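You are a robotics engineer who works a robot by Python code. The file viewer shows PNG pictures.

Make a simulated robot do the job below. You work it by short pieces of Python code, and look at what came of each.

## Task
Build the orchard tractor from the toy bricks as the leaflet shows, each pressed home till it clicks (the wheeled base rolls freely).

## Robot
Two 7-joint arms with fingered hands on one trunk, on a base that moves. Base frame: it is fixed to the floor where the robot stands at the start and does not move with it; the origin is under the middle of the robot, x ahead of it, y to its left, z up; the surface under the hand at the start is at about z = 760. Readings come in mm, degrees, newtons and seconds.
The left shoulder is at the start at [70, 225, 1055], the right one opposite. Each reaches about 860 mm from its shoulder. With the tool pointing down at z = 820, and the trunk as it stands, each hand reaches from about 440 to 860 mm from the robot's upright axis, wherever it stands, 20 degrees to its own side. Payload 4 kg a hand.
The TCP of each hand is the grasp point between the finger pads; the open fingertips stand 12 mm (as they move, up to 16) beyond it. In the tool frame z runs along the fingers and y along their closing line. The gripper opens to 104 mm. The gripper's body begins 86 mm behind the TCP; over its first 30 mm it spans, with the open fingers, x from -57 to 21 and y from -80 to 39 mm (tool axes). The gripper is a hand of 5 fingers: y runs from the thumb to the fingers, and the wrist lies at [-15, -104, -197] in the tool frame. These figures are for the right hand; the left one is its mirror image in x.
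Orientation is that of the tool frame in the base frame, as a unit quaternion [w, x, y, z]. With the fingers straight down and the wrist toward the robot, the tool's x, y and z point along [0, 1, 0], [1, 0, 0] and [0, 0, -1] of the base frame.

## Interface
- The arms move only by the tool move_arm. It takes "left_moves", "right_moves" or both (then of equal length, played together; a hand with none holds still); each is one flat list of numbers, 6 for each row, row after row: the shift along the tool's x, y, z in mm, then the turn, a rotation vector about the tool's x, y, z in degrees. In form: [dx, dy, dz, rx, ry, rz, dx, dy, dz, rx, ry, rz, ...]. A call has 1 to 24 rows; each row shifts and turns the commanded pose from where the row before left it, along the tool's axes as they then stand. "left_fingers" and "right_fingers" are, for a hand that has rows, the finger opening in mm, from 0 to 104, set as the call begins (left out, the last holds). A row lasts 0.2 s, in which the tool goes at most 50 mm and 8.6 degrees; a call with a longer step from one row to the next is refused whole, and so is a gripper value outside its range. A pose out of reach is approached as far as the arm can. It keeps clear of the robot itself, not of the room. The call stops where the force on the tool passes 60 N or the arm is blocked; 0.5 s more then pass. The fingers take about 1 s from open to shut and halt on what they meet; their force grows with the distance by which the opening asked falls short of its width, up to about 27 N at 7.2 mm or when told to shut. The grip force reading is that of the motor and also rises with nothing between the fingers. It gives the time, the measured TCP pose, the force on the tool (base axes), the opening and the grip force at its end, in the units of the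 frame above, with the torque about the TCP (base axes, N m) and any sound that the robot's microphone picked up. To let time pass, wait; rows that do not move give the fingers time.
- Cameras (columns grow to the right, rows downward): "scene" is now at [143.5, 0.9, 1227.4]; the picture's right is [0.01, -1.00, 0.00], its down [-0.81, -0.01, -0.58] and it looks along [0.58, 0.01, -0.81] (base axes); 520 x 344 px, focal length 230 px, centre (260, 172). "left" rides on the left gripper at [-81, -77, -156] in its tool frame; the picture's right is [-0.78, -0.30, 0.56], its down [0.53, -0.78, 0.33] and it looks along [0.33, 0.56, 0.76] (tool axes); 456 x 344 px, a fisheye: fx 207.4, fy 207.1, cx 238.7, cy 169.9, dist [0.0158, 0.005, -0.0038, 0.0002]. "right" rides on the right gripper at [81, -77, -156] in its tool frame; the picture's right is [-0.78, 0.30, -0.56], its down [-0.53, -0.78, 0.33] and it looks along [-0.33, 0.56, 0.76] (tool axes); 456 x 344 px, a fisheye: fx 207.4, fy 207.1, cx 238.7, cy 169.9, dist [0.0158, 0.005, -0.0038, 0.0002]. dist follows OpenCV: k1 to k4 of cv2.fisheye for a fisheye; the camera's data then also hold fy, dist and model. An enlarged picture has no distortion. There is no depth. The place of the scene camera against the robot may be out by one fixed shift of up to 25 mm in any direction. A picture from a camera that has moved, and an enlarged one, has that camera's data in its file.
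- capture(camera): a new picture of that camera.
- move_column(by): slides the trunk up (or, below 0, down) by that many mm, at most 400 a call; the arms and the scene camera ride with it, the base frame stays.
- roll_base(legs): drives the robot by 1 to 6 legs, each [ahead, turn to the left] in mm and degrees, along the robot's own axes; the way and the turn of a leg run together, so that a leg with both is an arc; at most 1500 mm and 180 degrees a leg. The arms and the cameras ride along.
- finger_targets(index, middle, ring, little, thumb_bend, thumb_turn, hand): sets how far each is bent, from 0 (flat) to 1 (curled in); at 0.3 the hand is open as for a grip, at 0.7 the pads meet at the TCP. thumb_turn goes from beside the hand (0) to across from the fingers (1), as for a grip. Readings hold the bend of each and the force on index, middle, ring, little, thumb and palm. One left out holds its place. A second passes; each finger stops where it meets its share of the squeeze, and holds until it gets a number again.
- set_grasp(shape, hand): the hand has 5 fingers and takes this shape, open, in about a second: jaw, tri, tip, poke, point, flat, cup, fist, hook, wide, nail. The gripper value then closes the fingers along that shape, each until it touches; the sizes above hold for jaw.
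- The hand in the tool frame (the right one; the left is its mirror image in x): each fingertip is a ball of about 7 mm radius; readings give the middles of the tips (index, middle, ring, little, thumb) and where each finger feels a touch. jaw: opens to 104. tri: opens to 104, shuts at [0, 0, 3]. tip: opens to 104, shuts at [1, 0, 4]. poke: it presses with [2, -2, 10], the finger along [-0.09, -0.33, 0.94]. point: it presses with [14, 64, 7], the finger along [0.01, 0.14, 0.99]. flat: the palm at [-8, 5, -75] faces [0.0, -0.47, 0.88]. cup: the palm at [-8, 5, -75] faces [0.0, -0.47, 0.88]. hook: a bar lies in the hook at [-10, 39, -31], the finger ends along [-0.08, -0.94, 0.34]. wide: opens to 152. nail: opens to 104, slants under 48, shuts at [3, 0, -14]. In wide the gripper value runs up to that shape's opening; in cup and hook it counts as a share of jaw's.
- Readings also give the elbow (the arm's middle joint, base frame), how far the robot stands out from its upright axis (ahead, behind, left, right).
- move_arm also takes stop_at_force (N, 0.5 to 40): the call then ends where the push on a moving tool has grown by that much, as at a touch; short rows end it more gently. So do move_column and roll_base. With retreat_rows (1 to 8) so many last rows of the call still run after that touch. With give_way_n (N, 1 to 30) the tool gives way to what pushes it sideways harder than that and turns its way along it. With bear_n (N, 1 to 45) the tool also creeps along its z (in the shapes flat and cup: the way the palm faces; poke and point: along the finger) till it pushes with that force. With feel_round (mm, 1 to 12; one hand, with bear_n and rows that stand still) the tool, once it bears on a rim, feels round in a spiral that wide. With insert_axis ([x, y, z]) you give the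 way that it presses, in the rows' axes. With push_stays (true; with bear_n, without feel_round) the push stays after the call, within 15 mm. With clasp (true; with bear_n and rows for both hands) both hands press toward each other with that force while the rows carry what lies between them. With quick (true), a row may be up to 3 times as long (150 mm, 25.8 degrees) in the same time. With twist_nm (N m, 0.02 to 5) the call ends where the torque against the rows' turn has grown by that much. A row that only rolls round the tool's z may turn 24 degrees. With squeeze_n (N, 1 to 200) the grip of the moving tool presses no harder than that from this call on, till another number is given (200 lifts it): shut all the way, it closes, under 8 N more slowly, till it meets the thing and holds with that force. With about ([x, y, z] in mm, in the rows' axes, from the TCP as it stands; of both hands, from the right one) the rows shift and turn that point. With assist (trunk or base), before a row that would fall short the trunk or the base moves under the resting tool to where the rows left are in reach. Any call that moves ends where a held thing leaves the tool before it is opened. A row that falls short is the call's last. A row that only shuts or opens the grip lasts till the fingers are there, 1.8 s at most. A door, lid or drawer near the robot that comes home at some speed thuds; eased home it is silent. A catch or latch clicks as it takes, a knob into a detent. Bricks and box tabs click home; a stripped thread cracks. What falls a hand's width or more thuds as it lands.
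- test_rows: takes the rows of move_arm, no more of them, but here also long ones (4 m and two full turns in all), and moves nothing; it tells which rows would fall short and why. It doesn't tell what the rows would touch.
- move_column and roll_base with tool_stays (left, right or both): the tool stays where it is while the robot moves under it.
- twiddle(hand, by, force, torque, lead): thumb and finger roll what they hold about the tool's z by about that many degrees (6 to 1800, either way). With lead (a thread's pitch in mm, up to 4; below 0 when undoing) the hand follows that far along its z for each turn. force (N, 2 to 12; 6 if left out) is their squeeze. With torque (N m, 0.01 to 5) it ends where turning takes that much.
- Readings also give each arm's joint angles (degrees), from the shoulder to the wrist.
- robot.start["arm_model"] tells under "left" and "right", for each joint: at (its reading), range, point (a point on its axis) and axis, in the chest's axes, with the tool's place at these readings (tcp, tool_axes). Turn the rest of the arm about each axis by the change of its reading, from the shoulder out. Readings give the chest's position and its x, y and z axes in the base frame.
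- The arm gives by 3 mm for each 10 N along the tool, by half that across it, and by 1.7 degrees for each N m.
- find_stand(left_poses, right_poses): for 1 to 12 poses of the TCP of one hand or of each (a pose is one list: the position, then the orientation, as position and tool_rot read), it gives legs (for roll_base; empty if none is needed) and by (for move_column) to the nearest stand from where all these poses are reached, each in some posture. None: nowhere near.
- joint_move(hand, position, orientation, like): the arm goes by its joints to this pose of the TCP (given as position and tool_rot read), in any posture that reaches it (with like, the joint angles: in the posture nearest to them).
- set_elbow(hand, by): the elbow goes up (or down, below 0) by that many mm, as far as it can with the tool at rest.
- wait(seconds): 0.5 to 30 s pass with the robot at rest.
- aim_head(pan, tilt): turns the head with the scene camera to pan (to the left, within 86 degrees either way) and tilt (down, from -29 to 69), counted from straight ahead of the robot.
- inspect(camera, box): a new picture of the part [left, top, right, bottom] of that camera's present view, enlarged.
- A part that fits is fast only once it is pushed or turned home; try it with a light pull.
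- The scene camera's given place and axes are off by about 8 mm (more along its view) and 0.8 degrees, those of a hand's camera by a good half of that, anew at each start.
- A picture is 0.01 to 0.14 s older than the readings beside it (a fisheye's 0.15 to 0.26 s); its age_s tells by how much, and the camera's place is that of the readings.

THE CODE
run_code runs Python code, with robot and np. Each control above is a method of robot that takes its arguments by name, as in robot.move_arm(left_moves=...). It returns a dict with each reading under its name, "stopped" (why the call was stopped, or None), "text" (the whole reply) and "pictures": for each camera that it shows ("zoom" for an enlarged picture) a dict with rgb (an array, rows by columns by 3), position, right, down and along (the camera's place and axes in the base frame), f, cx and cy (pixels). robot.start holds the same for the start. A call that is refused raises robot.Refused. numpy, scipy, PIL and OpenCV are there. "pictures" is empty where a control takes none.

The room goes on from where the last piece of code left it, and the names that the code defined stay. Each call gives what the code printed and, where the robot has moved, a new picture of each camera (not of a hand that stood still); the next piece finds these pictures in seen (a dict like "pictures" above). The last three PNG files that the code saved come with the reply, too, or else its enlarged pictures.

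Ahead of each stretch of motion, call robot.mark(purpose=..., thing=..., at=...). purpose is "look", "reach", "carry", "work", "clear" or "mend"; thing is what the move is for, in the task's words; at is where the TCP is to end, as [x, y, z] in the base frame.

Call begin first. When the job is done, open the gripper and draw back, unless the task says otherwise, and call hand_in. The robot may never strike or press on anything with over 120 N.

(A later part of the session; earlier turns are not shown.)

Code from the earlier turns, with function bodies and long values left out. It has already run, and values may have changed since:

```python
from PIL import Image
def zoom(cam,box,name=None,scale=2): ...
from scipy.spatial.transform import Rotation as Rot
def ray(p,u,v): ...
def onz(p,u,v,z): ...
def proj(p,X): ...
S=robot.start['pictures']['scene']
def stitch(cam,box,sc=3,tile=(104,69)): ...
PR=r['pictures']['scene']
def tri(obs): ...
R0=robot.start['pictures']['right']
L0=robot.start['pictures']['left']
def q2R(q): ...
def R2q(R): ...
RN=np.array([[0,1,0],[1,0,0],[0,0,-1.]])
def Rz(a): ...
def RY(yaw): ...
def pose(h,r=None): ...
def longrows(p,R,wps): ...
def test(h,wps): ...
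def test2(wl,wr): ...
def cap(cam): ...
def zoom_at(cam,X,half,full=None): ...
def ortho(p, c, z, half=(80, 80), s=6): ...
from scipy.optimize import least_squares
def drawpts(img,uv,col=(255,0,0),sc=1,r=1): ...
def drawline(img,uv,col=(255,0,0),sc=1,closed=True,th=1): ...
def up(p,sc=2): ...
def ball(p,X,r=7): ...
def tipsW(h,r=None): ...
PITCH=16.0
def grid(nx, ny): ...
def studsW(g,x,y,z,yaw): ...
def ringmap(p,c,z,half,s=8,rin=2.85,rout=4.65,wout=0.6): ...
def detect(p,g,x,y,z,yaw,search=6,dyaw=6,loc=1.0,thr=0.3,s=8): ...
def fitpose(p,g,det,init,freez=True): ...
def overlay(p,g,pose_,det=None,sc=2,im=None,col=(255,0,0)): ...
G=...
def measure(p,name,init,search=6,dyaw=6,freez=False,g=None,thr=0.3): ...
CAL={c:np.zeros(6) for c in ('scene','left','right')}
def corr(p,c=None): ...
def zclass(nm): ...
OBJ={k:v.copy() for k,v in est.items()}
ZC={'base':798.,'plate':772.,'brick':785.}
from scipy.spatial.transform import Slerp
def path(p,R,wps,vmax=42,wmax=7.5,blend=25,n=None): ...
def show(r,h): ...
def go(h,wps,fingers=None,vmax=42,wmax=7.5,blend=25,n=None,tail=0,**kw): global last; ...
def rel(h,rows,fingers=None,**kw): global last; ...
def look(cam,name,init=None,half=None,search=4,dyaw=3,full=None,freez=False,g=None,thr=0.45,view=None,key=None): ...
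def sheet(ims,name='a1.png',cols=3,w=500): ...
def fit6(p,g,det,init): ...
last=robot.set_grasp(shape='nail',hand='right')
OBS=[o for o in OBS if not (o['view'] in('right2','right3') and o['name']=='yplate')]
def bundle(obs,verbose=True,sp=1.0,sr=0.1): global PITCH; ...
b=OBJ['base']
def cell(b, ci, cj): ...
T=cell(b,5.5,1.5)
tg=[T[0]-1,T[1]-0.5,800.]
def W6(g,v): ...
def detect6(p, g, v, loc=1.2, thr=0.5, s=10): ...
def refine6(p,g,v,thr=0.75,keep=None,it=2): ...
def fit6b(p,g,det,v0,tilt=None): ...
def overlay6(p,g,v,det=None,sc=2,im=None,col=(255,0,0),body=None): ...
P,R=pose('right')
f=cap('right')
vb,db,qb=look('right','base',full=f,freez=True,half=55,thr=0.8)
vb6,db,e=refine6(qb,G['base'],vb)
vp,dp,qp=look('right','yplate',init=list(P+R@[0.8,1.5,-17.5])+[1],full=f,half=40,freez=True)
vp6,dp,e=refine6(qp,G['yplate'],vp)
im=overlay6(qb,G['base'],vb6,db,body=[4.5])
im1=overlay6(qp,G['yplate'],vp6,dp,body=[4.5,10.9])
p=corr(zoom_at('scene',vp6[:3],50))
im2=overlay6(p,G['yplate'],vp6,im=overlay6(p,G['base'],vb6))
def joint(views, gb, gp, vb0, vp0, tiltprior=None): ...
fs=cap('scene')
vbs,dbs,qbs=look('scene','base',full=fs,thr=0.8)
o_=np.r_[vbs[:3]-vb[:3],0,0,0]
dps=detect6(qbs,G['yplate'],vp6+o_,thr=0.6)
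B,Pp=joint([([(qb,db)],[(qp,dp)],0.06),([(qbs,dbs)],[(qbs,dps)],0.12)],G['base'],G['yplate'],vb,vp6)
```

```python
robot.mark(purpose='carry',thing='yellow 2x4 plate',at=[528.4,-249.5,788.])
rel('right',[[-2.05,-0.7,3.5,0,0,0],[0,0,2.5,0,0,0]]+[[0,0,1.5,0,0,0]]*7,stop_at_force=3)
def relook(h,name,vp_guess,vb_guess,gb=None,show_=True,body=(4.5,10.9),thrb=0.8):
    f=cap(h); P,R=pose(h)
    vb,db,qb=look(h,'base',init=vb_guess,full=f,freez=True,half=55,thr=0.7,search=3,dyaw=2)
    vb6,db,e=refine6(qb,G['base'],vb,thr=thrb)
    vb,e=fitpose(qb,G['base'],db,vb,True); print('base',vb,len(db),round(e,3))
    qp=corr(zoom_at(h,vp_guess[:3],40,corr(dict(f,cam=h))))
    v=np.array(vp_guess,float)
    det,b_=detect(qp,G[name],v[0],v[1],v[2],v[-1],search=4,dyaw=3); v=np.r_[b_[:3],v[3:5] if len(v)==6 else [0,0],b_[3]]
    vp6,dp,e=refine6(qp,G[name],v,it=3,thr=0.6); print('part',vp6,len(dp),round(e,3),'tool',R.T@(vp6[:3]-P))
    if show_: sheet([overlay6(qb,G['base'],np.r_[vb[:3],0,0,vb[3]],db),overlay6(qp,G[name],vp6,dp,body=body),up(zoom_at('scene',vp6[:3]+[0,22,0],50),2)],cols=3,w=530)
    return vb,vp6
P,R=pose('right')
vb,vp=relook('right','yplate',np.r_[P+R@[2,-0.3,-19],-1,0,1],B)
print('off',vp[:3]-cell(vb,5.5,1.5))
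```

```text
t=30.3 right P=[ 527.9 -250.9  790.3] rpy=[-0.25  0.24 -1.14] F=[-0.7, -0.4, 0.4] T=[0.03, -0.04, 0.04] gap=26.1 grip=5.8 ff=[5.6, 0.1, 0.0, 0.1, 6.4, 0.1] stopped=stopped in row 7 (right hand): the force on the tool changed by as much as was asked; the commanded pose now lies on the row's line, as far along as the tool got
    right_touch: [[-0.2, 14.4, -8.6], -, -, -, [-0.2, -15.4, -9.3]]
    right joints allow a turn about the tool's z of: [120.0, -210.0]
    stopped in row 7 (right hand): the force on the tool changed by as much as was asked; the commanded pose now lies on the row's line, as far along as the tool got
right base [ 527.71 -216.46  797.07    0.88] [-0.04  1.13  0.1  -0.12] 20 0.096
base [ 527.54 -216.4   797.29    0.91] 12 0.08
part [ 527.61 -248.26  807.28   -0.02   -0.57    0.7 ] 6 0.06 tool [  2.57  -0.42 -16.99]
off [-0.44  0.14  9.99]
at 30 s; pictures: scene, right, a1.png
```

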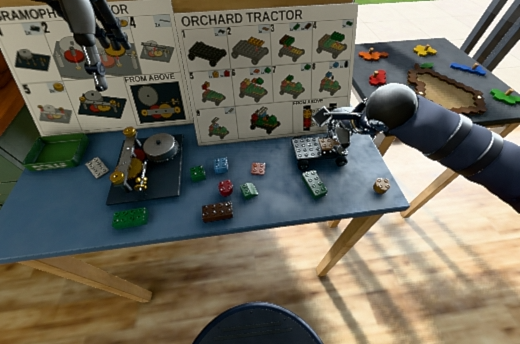

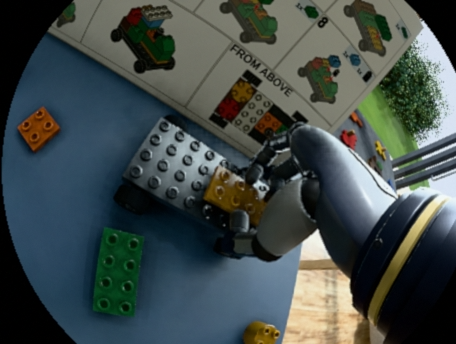

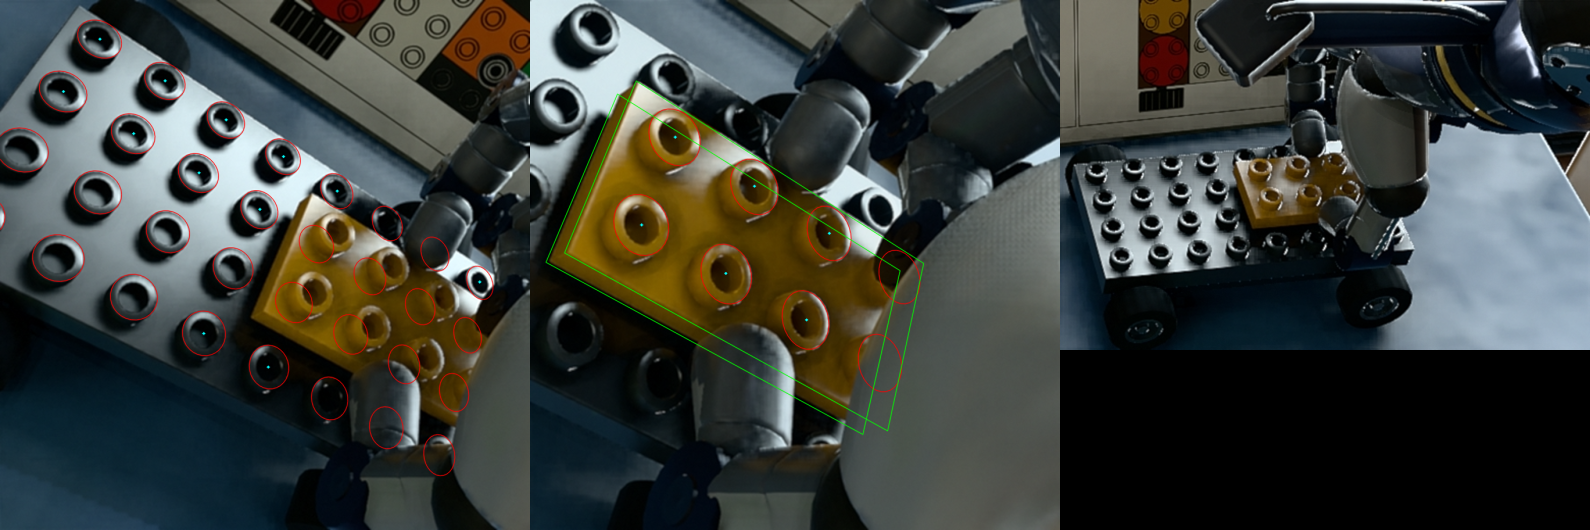

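```python
robot.mark(purpose='work',thing='yellow 2x4 plate',at=[528.4,-249.5,786.])
rel('right',[[0,0.2,1.5,0,0,0]]+[[0,0,1.5,0,0,0]]*6,stop_at_force=15)
print(last['right_fingertips'])
P,R=pose('right')
vb,vp=relook('right','yplate',np.r_[P+R@[2.5,-0.3,-17.5],0,0,1],vb)
print('off',vp[:3]-cell(vb,5.5,1.5))
```

```text
t=32.1 right P=[ 528.1 -248.7  788.7] rpy=[-0.08 -0.08 -0.81] F=[-3.8, -0.3, 13.9] T=[-0.02, 0.06, -0.02] gap=27.6 grip=5.8 ff=[11.0, 0.0, 0.1, 0.1, 15.9, 0.1] stopped=None
    right_touch: [[0.4, 17.5, -9.6], -, -, -, [0.3, -18.9, -10.9]]
    right joints allow a turn about the tool's z of: [120.0, -210.0]
[[3.1, 19.9, -14.1], [-8.4, -3.5, -59.1], [-24.9, -4.2, -64.4], [-37.2, -5.3, -69.7], [2.6, -22.1, -15.3]]
right base [ 527.72 -214.67  797.72    0.96] [0.18 1.73 0.43 0.05] 19 0.114
base [ 527.61 -214.62  797.85    0.98] 11 0.089
part [ 527.87 -246.6   807.45    0.37   -1.13    0.94] 6 0.05 tool [  2.07  -0.23 -18.76]
off [-0.28  0.01  9.6 ]
at 32 s; pictures: scene, a1.png
```

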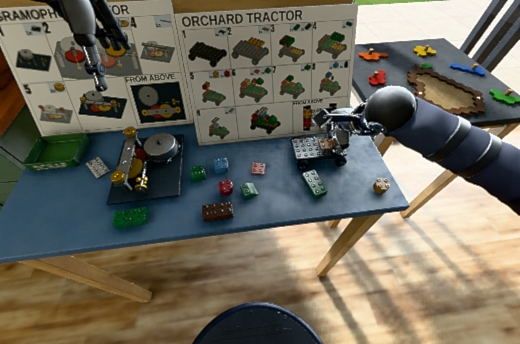

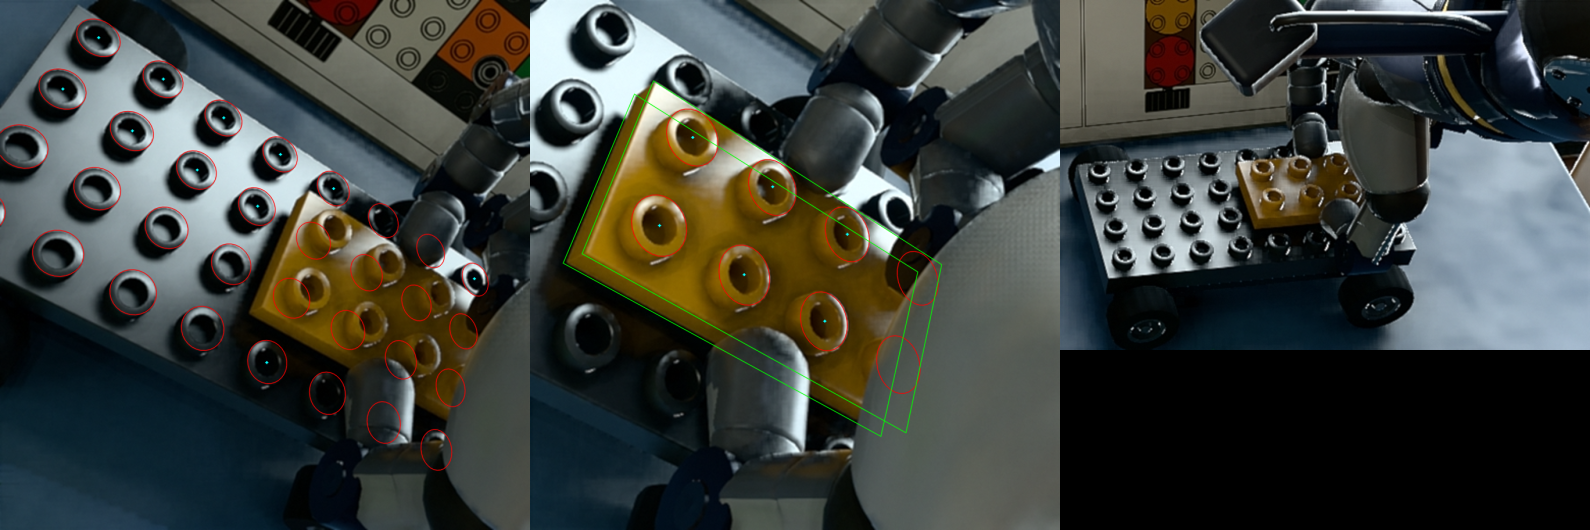

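```python
robot.mark(purpose='work',thing='yellow 2x4 plate',at=[528.4,-249.5,800.])
rel('right',[[0,0,-5,0,0,0],[0,0,-4,0,0,0]])
rel('right',[[0,0,-0.5,0,0,0],[0,0,-1,0,0,0],[0,0,-6,0,0,0],[0,0,-8,0,0,0]],fingers=38)
rel('right',[[0,0,0,0,0,0]],fingers=0,squeeze_n=20)
print(last['right_fingertips'])
P,R=pose('right')
vb,vp=relook('right','yplate',np.r_[cell(vb,5.5,1.5)+[0,0,9.8],0,0,1],vb)
print('off',vp[:3]-cell(vb,5.5,1.5))
```

```text
t=32.9 right P=[ 528.  -250.5  788.5] rpy=[-0.08  0.24 -0.97] F=[-0.5, 0.2, 2.7] T=[0.02, 0.04, -0.02] gap=26.6 grip=5.7 ff=[6.2, 0.0, 0.0, 0.1, 6.1, 0.0] stopped=None
    right_touch: [[0.2, 14.6, -10.0], -, -, -, [0.8, -16.6, -10.1]]
    right joints allow a turn about the tool's z of: [120.0, -210.0]
t=34.9 right P=[ 527.9 -250.7  805.2] rpy=[-0.25  0.24 -1.14] F=[0.1, 0.6, 0.3] T=[-0.01, -0.04, 0.01] gap=37.3 grip=0.0 ff=[0.1, 0.1, 0.1, 0.1, 0.0, 0.0] stopped=None
    right joints allow a turn about the tool's z of: [120.0, -210.0]
t=37.0 right P=[ 527.9 -250.5  805. ] rpy=[-0.16  0.32 -0.97] F=[-1.1, 0.0, 0.3] T=[0.03, 0.0, 0.0] gap=0.1 grip=5.6 ff=[0.0, 0.1, 0.0, 0.0, 0.0, 0.0] stopped=None
    right joints allow a turn about the tool's z of: [120.0, -210.0]
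[[3.8, 4.5, -12.6], [-9.0, -3.8, -47.8], [-25.5, -7.2, -55.1], [-35.6, -7.9, -61.5], [1.8, -7.0, -15.3]]
right base [ 527.41 -218.19  798.06    0.84] [-0.2  -3.56  0.2  -0.14] 20 0.091
base [ 527.25 -218.12  798.21    0.76] 11 0.083
part [ 526.65 -249.51  809.01   -0.1    -2.8     0.94] 6 0.081 tool [ 0.96 -1.29 -4.01]
off [-1.03  0.61 10.8 ]
at 37 s; pictures: scene, right, a1.png
```

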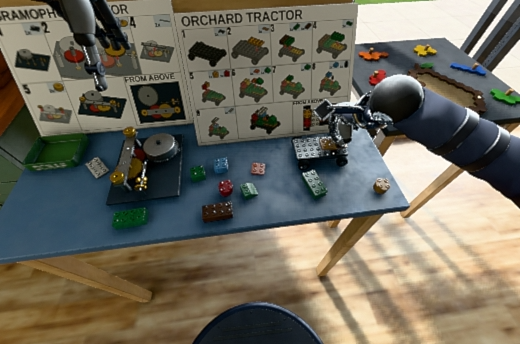

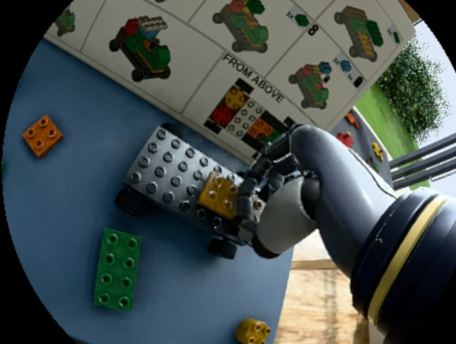

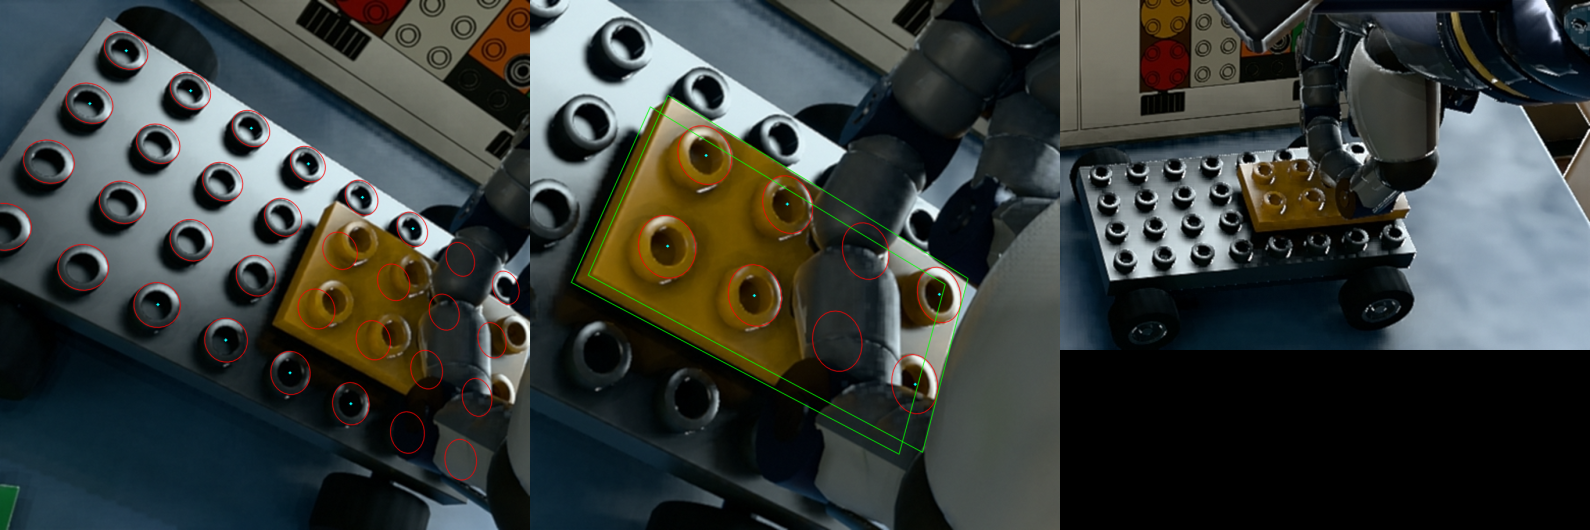

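```python
robot.mark(purpose='work',thing='yellow 2x4 plate',at=[528.,-251.,797.])
rel('right',[[-1,0.3,2,0,0,0]]+[[0,0,2.5,0,0,0]]*10,stop_at_force=30)
print(last['right_fingertips'])
P,R=pose('right')
vb,vp=relook('right','yplate',np.r_[cell(vb,5.5,1.5)+[0,0,8],0,0,1],vb)
print('off',vp[:3]-cell(vb,5.5,1.5))
```

```text
t=39.6 right P=[ 529.  -248.9  793.9] rpy=[-0.07 -0.73 -0.97] F=[-3.3, 0.3, 26.4] T=[-0.04, 0.16, -0.01] gap=0.1 grip=19.9 ff=[0.0, 0.1, 0.0, 0.1, 0.0, 0.0] stopped=None
    right joints allow a turn about the tool's z of: [120.0, -210.0]
    heard: click
[[5.0, 3.1, -14.6], [-8.9, -2.5, -57.5], [-25.6, -5.4, -65.1], [-36.9, -4.4, -71.0], [3.5, -6.3, -16.8]]
right base [ 527.53 -214.93  798.74    0.74] [ 0.28  3.19  0.53 -0.02] 19 0.075
base [ 527.42 -214.89  798.86    0.76] 13 0.059
part [ 528.26 -246.98  804.32   -0.52   -1.71    0.75] 5 0.091 tool [  1.9   -0.64 -10.43]
off [ 0.42 -0.09  5.46]
at 40 s; pictures: scene, right, left, a1.png
```

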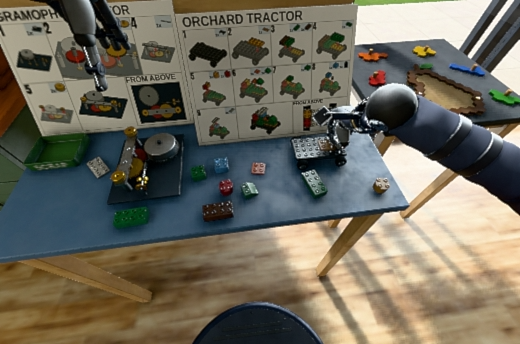

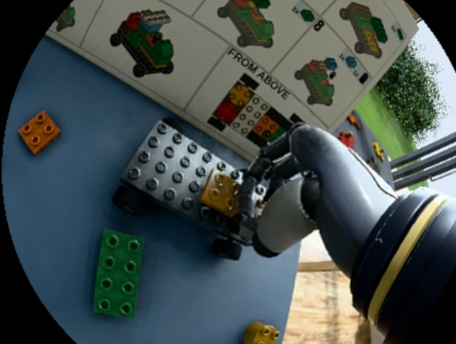

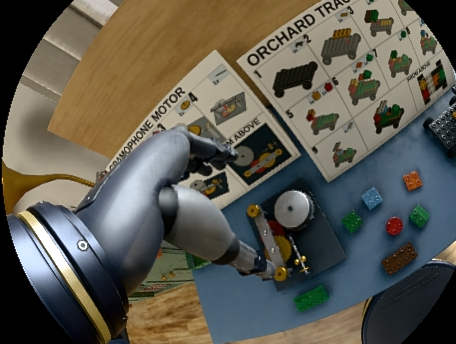

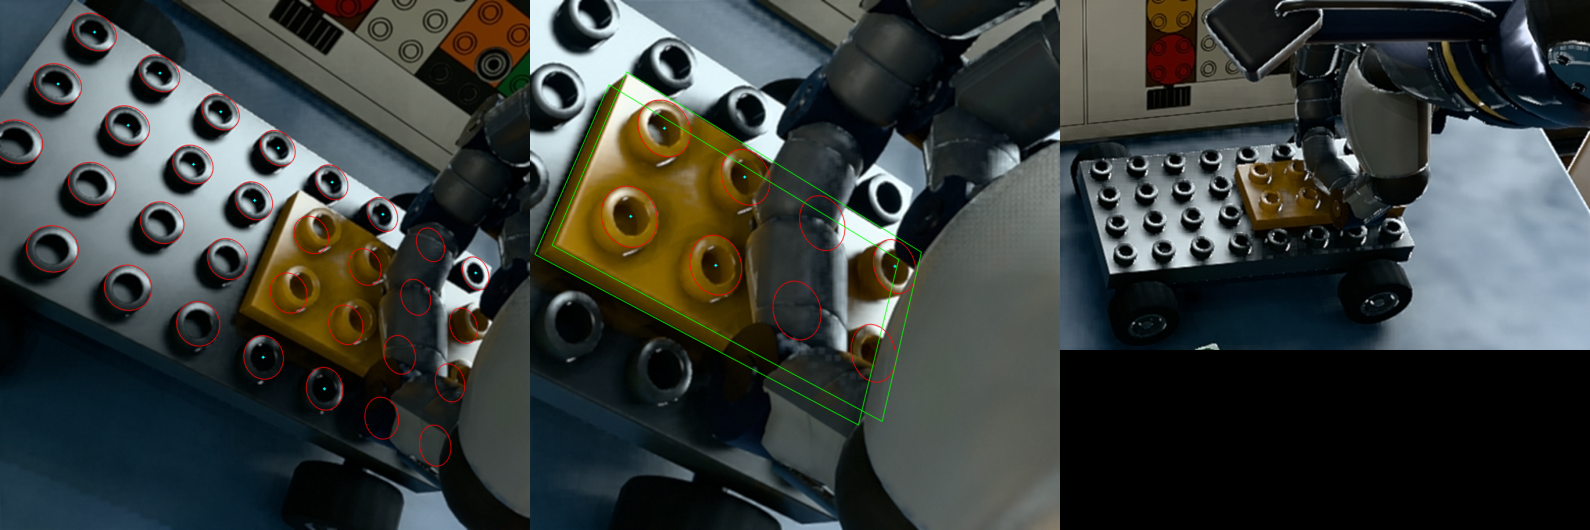

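```python
cS=lambda p:corr(dict(p,cam='scene')); cR=lambda p:corr(dict(p,cam='right')); cL=lambda p:corr(dict(p,cam='left'))
TR=tri([(cS(S),1180/3,12/3),(cR(R0),290,80)]); TL=tri([(cS(S),617/3,22/3),(cL(L0),235,62)]); BR=onz(cS(S),1112/3,408/3,761); BL=onz(cS(S),655/3,420/3,761)
print(TR,TL,BR,BL, onz(cS(S),1292/3,655/3,761),onz(cS(S),1232/3,420/3,761), tri([(cS(S),1232/3,420/3),(cS(PR),585/3,580/3)]))
CAMREL=np.array([81,-77,-156.]); AX=np.array([[-0.776,0.2966,-0.5567],[-0.535,-0.7771,0.3316],[-0.3344,0.5551,0.7617]])
def camfor(P,R):
    return dict(position=P+R@CAMREL,right=R@AX[0],down=R@AX[1],along=R@AX[2],f=207.4,fy=207.1,cx=238.7,cy=169.9,dist=R0['dist'],model='fisheye')
gx,gy=np.meshgrid(np.arange(640,880,15.),np.arange(-380,120,15.)); TG=np.stack([gx.ravel(),gy.ravel(),np.full(gx.size,772.)],1)
u1=BL-BR; u2=TR[0]-BR; nrm=np.cross(u1,u2)
def cover(P,R):
    c=camfor(P,R); C=c['position']; d=TG-C; t=((BR-C)@nrm)/(d@nrm); H=C+d*t[:,None]-BR
    ab=np.linalg.lstsq(np.stack([u1,u2],1),H.T,rcond=None)[0]
    blk=(t>0)&(t<1)&(ab[0]>0)&(ab[0]<1)&(ab[1]>0)&(ab[1]<1)
    uv=proj(c,TG); ins=(uv[:,0]>15)&(uv[:,0]<440)&(uv[:,1]>5)&(uv[:,1]<340)&(np.hypot(uv[:,0]-238,uv[:,1]-170)<230)
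    hand=(uv[:,0]>215)&(uv[:,1]>120)&(uv[:,1]<265)|(uv[:,0]>340)&(uv[:,1]>150)
    return (~blk&ins&~hand).mean()
cands=[]; P0,R0_=pose('right')
for yaw in (30,45,60,75,90):
  for pit in (0,15,30,45):
    R=Rz(yaw)@Rot.from_euler('y',-pit,degrees=True).as_matrix()@RN
    for y in (-400,-440,-480,-520):
      for z in (835,860):
        for x in range(620,860,20):
            P=np.array([x,y,z],float); W=P+R@[-15,-104,-197]
            if np.linalg.norm(W-[70,-225,1055])>622: continue
            cands.append((cover(P,R),yaw,pit,x,y,z))
cands.sort(reverse=True)
for pit in (0,15,30,45): print([c for c in cands if c[2]==pit][:3])
```

```text
(array([ 763.49, -321.09, 1021.59]), [1.6, 1.6]) (array([ 741.57,  102.21, 1025.78]), [0.3, 0.3]) [ 607.07 -325.63  761.  ] [593.85  98.6  761.  ] [ 359.52 -385.57  761.  ] [ 591.26 -431.    761.  ] (array([ 604.98, -447.35,  738.89]), [5.3, 5.3])
[(np.float64(0.34558823529411764), 45, 0, 620, -520, 835), (np.float64(0.33639705882352944), 30, 0, 640, -520, 835), (np.float64(0.3235294117647059), 45, 0, 620, -520, 860)]
[(np.float64(0.36764705882352944), 30, 15, 680, -520, 860), (np.float64(0.36213235294117646), 30, 15, 660, -520, 835), (np.float64(0.34191176470588236), 30, 15, 660, -520, 860)]
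[(np.float64(0.39705882352941174), 30, 30, 720, -480, 835), (np.float64(0.39705882352941174), 30, 30, 680, -520, 835), (np.float64(0.3805147058823529), 30, 30, 680, -520, 860)]
[(np.float64(0.42463235294117646), 30, 45, 680, -520, 835), (np.float64(0.39889705882352944), 30, 45, 720, -480, 860), (np.float64(0.39705882352941174), 30, 45, 740, -440, 835)]
at 40 s; pictures: none, as the robot has not moved
```

```python
AM=robot.start['arm_model']; CH=np.array([0.3,0,1054.5])
def fk(h,q):
    m=AM[h]; Rr=np.eye(3); t=np.zeros(3); pts=[]
    for i in range(7):
        a=np.array(m['axis'][i]); a=a/np.linalg.norm(a); p=np.array(m['point'][i]); pts.append(Rr@p+t+CH)
        Ri=Rot.from_rotvec(a*np.radians(q[i]-m['at'][i])).as_matrix(); t=t+Rr@(p-Ri@p); Rr=Rr@Ri
    return Rr@np.array(m['tcp'])+t+CH,Rr@np.array(m['tool_axes']).T,np.array(pts)
q0=np.array(last['right_joint angles']); print(q0,fk('right',q0)[0],last['right_position'])
rng=np.random.default_rng(0); lim=np.array(AM['right']['range'])
HB=np.array([[x,y,z] for x in(-58,24) for y in(-68,74) for z in(-129,10)]+[[100,-95,-175],[100,-60,-140],[-15,-150,-197]],float)
def ok(P,R,pts):
    B=P+HB@R.T
    if B[:,2].min()<830: return False
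    g=B[:,0]-607-0.6*(B[:,2]-761)
    if ((g>-40)&(B[:,1]>-365)).any(): return False
    if B[:,0].max()>840: return False
    return pts[3][2]>870 and pts[5][2]>880
best=[];cur=q0.copy()
def sc_(q):
    if (q<lim[:,0]+6).any() or (q>lim[:,1]-6).any() or q[3]<25: return -9
    P,R,pts=fk('right',q)
    if not ok(P,R,pts): return -9
    return cover(P,R)-0.0012*np.degrees(Rot.from_matrix(R@RN.T).magnitude())
import time;t0=time.time()
for k in range(6000):
    q=q0+rng.normal(0,1,7)*[20,25,35,35,60,45,60]; s=sc_(q)
    if s>0: best.append((s,q))
best.sort(key=lambda a:-a[0]); res=[]
for s,q in best[:6]:
    for k in range(700):
        q2=q+rng.normal(0,1,7)*4; s2=sc_(q2)
        if s2>s: s,q=s2,q2
    P,R,pts=fk('right',q); res.append((s,q)); print(round(s,2),round(cover(P,R),2),q.round(0),P.round(0),Rot.from_matrix(R@RN.T).as_rotvec(degrees=True).round(0),(P+R@CAMREL).round(0),R[:,2])
print(time.time()-t0)
```

```text
[ 46.5  56.3 -50.  118.2  41.1 -78.5  52.6] [ 531.38 -250.39  789.96] [529.0, -248.9, 793.9]
0.69 0.82 [  86.   40.  -62.   30.   92. -107.   87.] [ 635. -386.  903.] [ 48.  52. -86.] [ 721. -496. 1034.] [ 0.02  0.89 -0.45]
0.47 0.59 [  21.   68.  -10.   73.  -12. -100.   43.] [ 341. -802.  883.] [-58.  10. -79.] [ 481. -671.  886.] [-0.64 -0.49 -0.59]
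0.48 0.56 [ 65.  39.  20.  27.  52. -66.   3.] [ 714. -561.  889.] [ 56. -15. -32.] [ 607. -593. 1045.] [ 0.45  0.71 -0.55]
0.52 0.64 [ 67.  51. -32.  35.  89. -57.  53.] [ 726. -553.  921.] [ 74.  -5. -59.] [ 637. -625. 1075.] [ 0.58  0.74 -0.33]
0.53 0.66 [ 76.  56. -51.  30. 101. -58.  63.] [ 710. -592.  933.] [ 79.  -2. -71.] [ 625. -673. 1085.] [ 0.65  0.7  -0.29]
0.51 0.63 [ 55.  62. -49.  27. -37. -46. 120.] [ 490. -934.  910.] [-38. -55. -76.] [ 542. -750.  927.] [ 0.2  -0.86 -0.48]
5.827705144882202
at 40 s; pictures: none, as the robot has not moved
```

```python
print('nut',tri([(cS(S),418/3,487/3),(cL(L0),282.5,273.5)]),'rear nut',tri([(cS(S),459/3,357/3),(cL(L0),252,211)]))
print('gov',tri([(cS(S),485/3,533/3),(cL(L0),307,271)]), 'plateFL',onz(cS(S),383/3,570/3,765),onz(cS(S),590/3,560/3,765))
def sc_(q):
    if (q<lim[:,0]+8).any() or (q>lim[:,1]-8).any() or q[3]<32: return -9
    P,R,pts=fk('right',q)
    if not ok(P,R,pts): return -9
    return cover(P,R)-0.002*np.degrees(Rot.from_matrix(R@RN.T).magnitude())
out=[]
for rep in range(4):
    q=res[0][1].copy(); q[3]=34; q[5]=-104; s=sc_(q)
    for k in range(1500):
        q2=q+rng.normal(0,1,7)*rng.choice([1.5,4]); s2=sc_(q2)
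        if s2>s: s,q=s2,q2
    P,R,pts=fk('right',q); out.append((s,P,R)); print(round(s,2),round(cover(P,R),2),q.round(0),P.round(0),Rot.from_matrix(R@RN.T).as_rotvec(degrees=True).round(0),(P+R@CAMREL).round(0),R[:,2])
_,PK,RK=max(out,key=lambda a:a[0])
P,R=pose('right'); mid=Slerp([0,1],Rot.from_matrix([R,RK]))
wr=[(P+[0,0,35],R),(np.array([560,-330,880.]),mid(0.35).as_matrix()),(PK,RK)]
pr=path(P,R,wr); print(len(pr))
o=OBJ['g24b']; Pl,Rl=pose('left'); wl=[(np.array([o[0]+25,o[1]-5,900]),RY(o[3]-80)),(np.array([o[0],o[1],825]),RY(o[3]-90))]
pl=path(Pl,Rl,wl,n=len(pr))
for P_,R_ in pr:
    B=P_+HB@R_.T; g=B[:,0]-607-0.6*(B[:,2]-761); m=B[:,1]>-345
    print(P_.round(0),'gmax',g[m].max().round(0) if m.any() else None,'zmin',B[:,2].min().round(0),end=' | ')
print(robot.test_rows(right_moves=longrows(P,R,pr),left_moves=longrows(Pl,Rl,pl))['text'])
```

```text
nut (array([456.54, 240.02, 836.63]), [2.4, 2.4]) rear nut (array([596.48, 252.2 , 834.76]), [0.1, 0.1])
gov (array([444.97, 206.41, 794.87]), [0.0, 0.0]) plateFL [430.75 293.07 765.  ] [439.4  132.84 765.  ]
0.6 0.8 [  89.   38.  -69.   32.   83. -106.   86.] [ 639. -394.  895.] [ 34.  42. -87.] [ 734. -460. 1048.] [-0.06  0.75 -0.66]
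0.59 0.82 [  84.   39.  -59.   33.   93. -107.   92.] [ 642. -354.  904.] [ 49.  54. -85.] [ 729. -468. 1032.] [ 0.02  0.91 -0.42]
0.6 0.84 [  84.   41.  -63.   34.  100. -107.   97.] [ 635. -353.  906.] [ 51.  58. -89.] [ 722. -478. 1022.] [ 0.04  0.93 -0.37]
0.6 0.83 [  82.   40.  -56.   33.   95. -106.   95.] [ 645. -353.  906.] [ 54.  56. -87.] [ 725. -481. 1025.] [ 0.07  0.93 -0.36]
19
[ 529. -249.  808.] gmax -26.0 zmin 797.0 | [ 531. -253.  829.] gmax -36.0 zmin 818.0 | [ 536. -266.  840.] gmax -35.0 zmin 821.0 | [ 541. -281.  849.] gmax -32.0 zmin 823.0 | [ 547. -295.  858.] gmax -30.0 zmin 824.0 | [ 552. -309.  867.] gmax -29.0 zmin 827.0 | [ 557. -323.  876.] gmax -28.0 zmin 829.0 | [ 564. -331.  881.] gmax -25.0 zmin 829.0 | [ 571. -333.  884.] gmax -148.0 zmin 826.0 | [ 578. -335.  886.] gmax -128.0 zmin 825.0 | [ 585. -337.  889.] gmax -109.0 zmin 824.0 | [ 592. -340.  891.] gmax -129.0 zmin 823.0 | [ 599. -342.  893.] gmax -118.0 zmin 824.0 | [ 606. -344.  896.] gmax -106.0 zmin 826.0 | [ 613. -346.  898.] gmax -94.0 zmin 829.0 | [ 620. -348.  901.] gmax -81.0 zmin 831.0 | [ 627. -350.  903.] gmax -69.0 zmin 830.0 | [ 632. -352.  905.] gmax -60.0 zmin 831.0 | [ 635. -353.  906.] gmax -55.0 zmin 831.0 | every row is in reach
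left fingertips at the last pose, as now bent (base frame): [[389.0, 169.0, 822.0], [406.0, 170.0, 821.0], [423.0, 170.0, 825.0], [438.0, 175.0, 844.0], [385.0, 287.0, 824.0]]
right fingertips at the last pose, as now bent (base frame): [[640.0, -371.0, 890.0], [626.0, -407.0, 913.0], [610.0, -411.0, 921.0], [598.0, -415.0, 925.0], [640.0, -369.0, 900.0]]
at 40 s; pictures: scene
```

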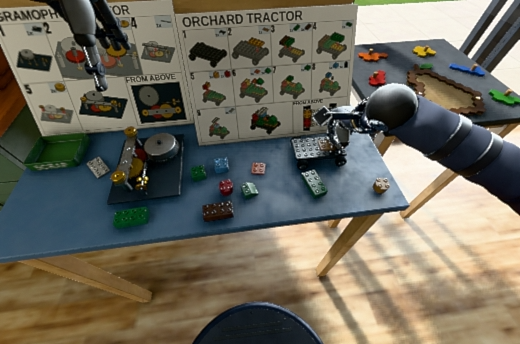

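```python
def go2(wl,wr,fl=None,fr=None,vmax=42,wmax=7.5,**kw):
    global last
    Pl,Rl=pose('left');Pr,Rr=pose('right')
    n=max(len(path(Pl,Rl,wl,vmax,wmax)),len(path(Pr,Rr,wr,vmax,wmax)))
    a=dict(left_moves=longrows(Pl,Rl,path(Pl,Rl,wl,vmax,wmax,n=n)),right_moves=longrows(Pr,Rr,path(Pr,Rr,wr,vmax,wmax,n=n)))
    if fl is not None:a['left_fingers']=float(fl)
    if fr is not None:a['right_fingers']=float(fr)
    last=robot.move_arm(**a,**kw); show(last,'left'); show(last,'right'); return last
robot.mark(purpose='reach',thing='green 2x4 brick',at=[386.5,228.2,825.])
last=robot.set_grasp(shape='tri',hand='left')
wr=[(P+[0,0,45],R),(np.array([560,-335,890.]),mid(0.35).as_matrix()),(PK+[0,-10,0],RK)]
go2(wl,wr,fl=78)
f=cap('right'); Image.fromarray(f['rgb']).resize((1368,1032),Image.LANCZOS).save('a1.png')
```

```text
t=44.9 left P=[387.  228.6 825.7] rpy=[ -0.33   0.24 -84.96] F=[0.4, 0.0, 0.1] T=[-0.04, 0.01, 0.0] gap=76.3 grip=0.1 ff=[0.0, 0.0, 0.0, 0.0, 0.0, 0.1] stopped=None
    left joints allow a turn about the tool's z of: [160.0, -60.0]
    right joints allow a turn about the tool's z of: [0.0, -150.0]
t=44.9 right P=[ 636.2 -365.2  888.2] rpy=[ -25.23   65.94 -119.29] F=[-0.9, -0.2, -0.4] T=[-0.02, 0.02, -0.02] gap=0.1 grip=19.9 ff=[0.1, 0.0, 0.0, 0.0, 0.0, 0.0] stopped=None
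    left joints allow a turn about the tool's z of: [160.0, -60.0]
    right joints allow a turn about the tool's z of: [0.0, -150.0]
at 45 s; pictures: scene, right, left, a1.png
```

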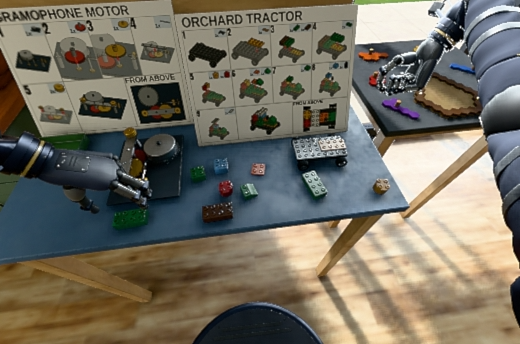

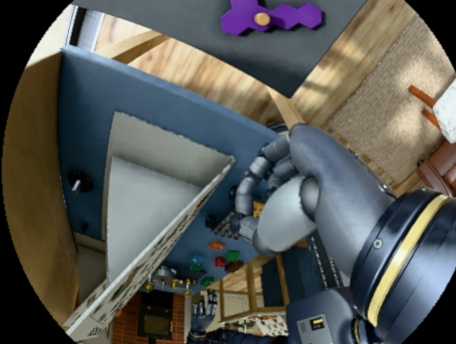

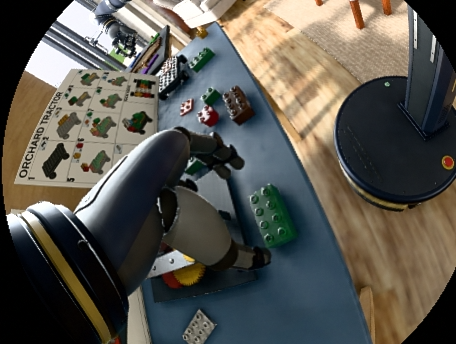

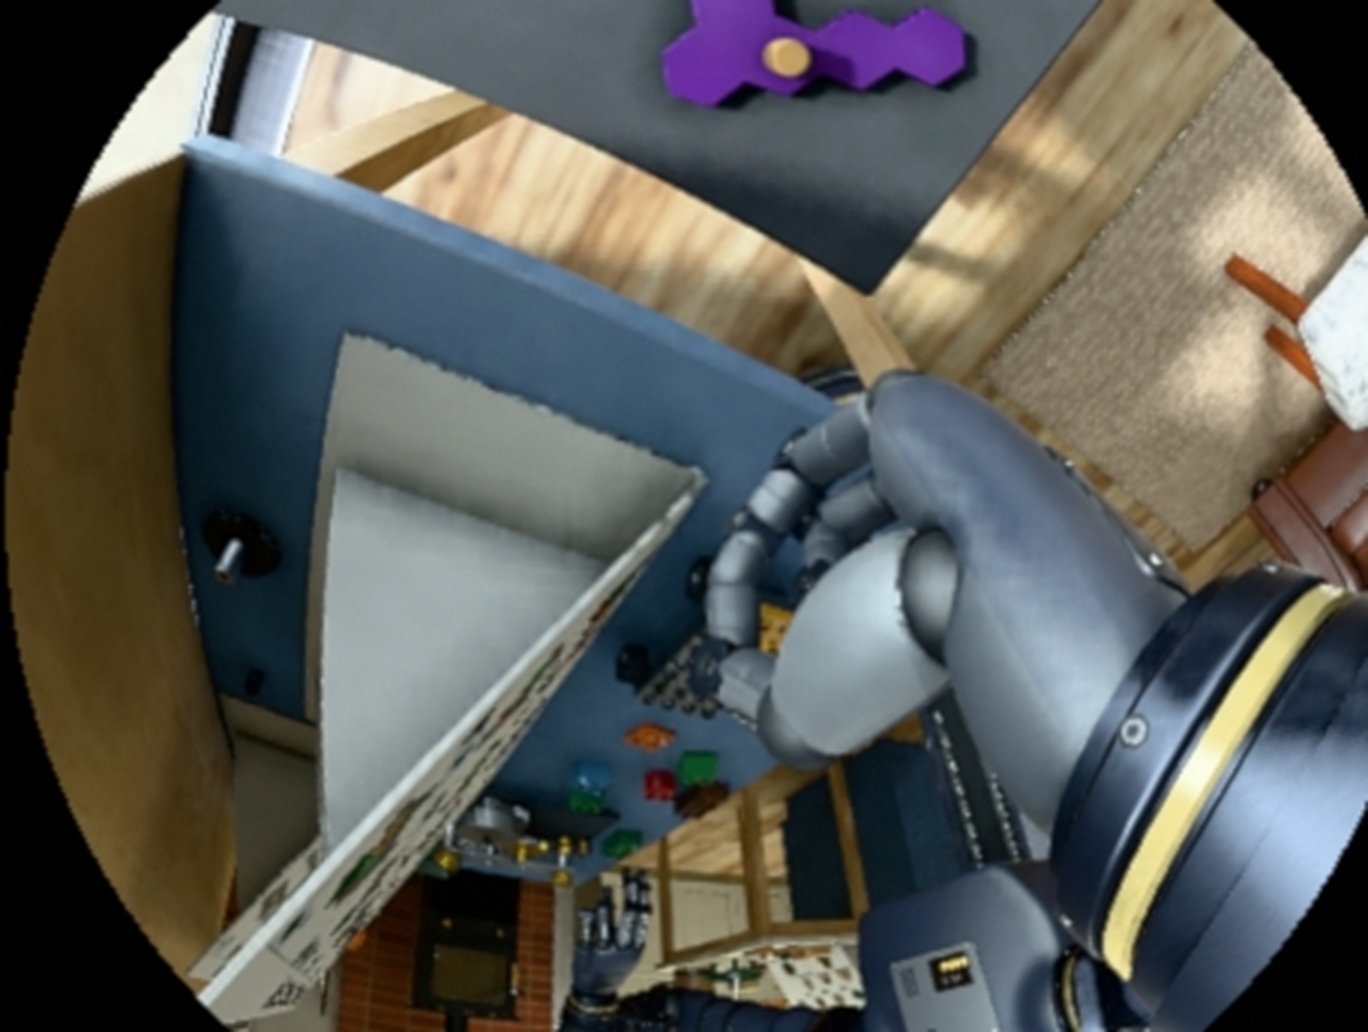

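```python
FB=f
pz=zoom('right',[62,205,108,251],'a1.png',2); pz['cam']='right'
print(pz['f'],pz['cx'],pz['cy'])
pz2=zoom('right',[50,150,130,260],'a2.png',2); pz2['cam']='right'
im=np.array(Image.open('a1.png')); Image.fromarray((255*(im/255.)**0.6).astype(np.uint8)).save('a1.png')
im=np.array(Image.open('a2.png')); Image.fromarray((255*(im/255.)**0.6).astype(np.uint8)).save('a2.png')
c=cR(FB); print(c['position'])
for nm,(u,v) in dict(black=(252,690),disc=(241,543),boardfootR=(190,155),boardfoot2=(218,693),footR=(345,333),footL=(306,718),strut=(337,468),leafBR=(704,477),foot2=(218,693)).items(): print(nm,onz(c,u/3,v/3,761))
```

```text
966.1 1161.8 -134.1
[ 724.07 -489.82 1004.93]
black [830.77  83.85 761.  ]
disc [ 836.59 -134.3   761.  ]
boardfootR [ 892.31 -371.82  761.  ]
boardfoot2 [869.48 122.81 761.  ]
footR [ 792.21 -318.03  761.  ]
footL [775.19 102.34 761.  ]
strut [ 779.48 -234.6   761.  ]
leafBR [ 602.27 -324.54  761.  ]
foot2 [869.48 122.81 761.  ]
at 45 s; pictures: a1.png, a2.png
```

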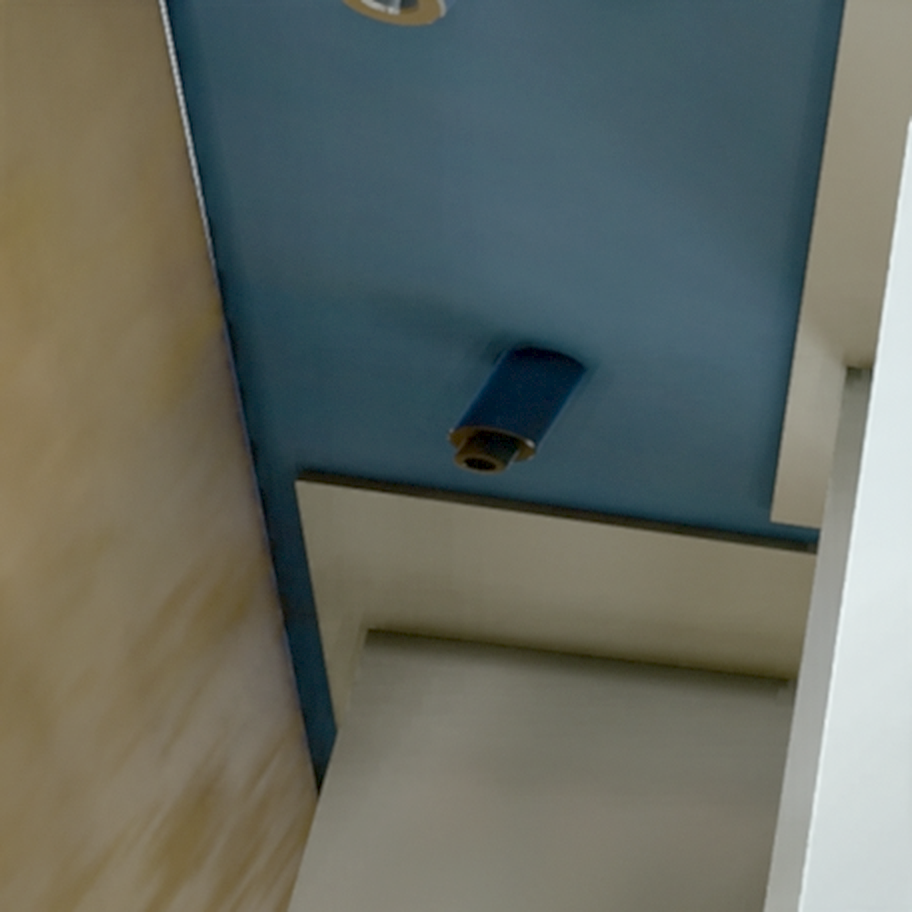

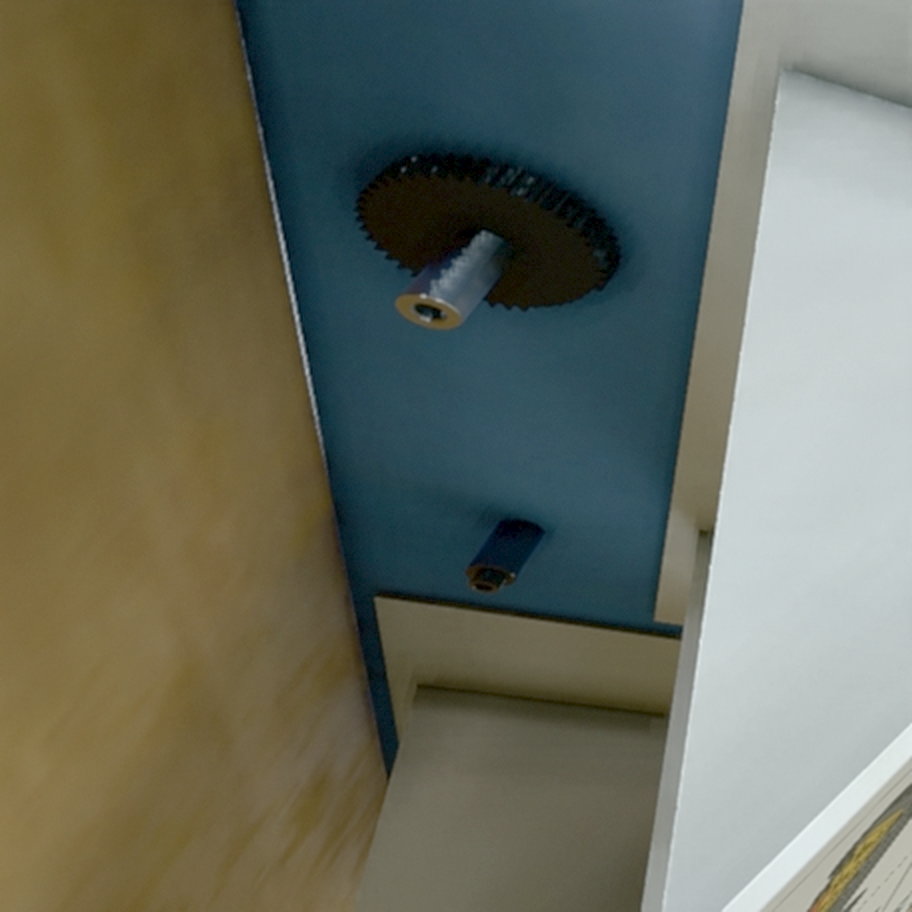

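```python
pa=zoom('right',[55,260,135,340],'a1.png',2); pa['cam']='right'
pb=zoom('right',[95,95,245,245],'a2.png',2); pb['cam']='right'
pc=zoom('right',[30,30,130,130],'a3.png',2); pc['cam']='right'
c=corr(pz)
print('black foot near',onz(c,545/2,349/2,761),'stud top',onz(c,481/2,462/2,784.7),'body top',onz(c,492/2,444/2,780.2))
print('tractor foot rear-left',onz(c,772/2,520/2,763),'wedge rear-left foot',onz(c,846/2,367/2,763),'gram foot rear-right',onz(c,296/2,481/2,763),'gram wedge',onz(c,367/2,631/2,763), 'board',onz(c,262/2,500/2,761),onz(c,165/2,5/2,761))
c=corr(pz2); print('gear top',onz(c,488/2,235/2,768),onz(c,430/2,311/2,805),'wedge rear-right foot',onz(c,780/2,68/2,763))
```

```text
black foot near [824.1   35.22 761.  ] stud top [823.37  39.37 784.7 ] body top [823.72  40.64 780.2 ]
tractor foot rear-left [775.21  97.73 763.  ] wedge rear-left foot [768.94  13.53 763.  ] gram foot rear-right [867.18 117.13 763.  ] gram wedge [854.5  201.08 763.  ] board [874.89 135.49 761.  ] [882.81 -66.74 761.  ]
gear top [ 834.77 -142.3   768.  ] [ 828.27 -159.46  805.  ] wedge rear-right foot [ 778.96 -237.42  763.  ]
at 45 s; pictures: a1.png, a2.png, a3.png
```

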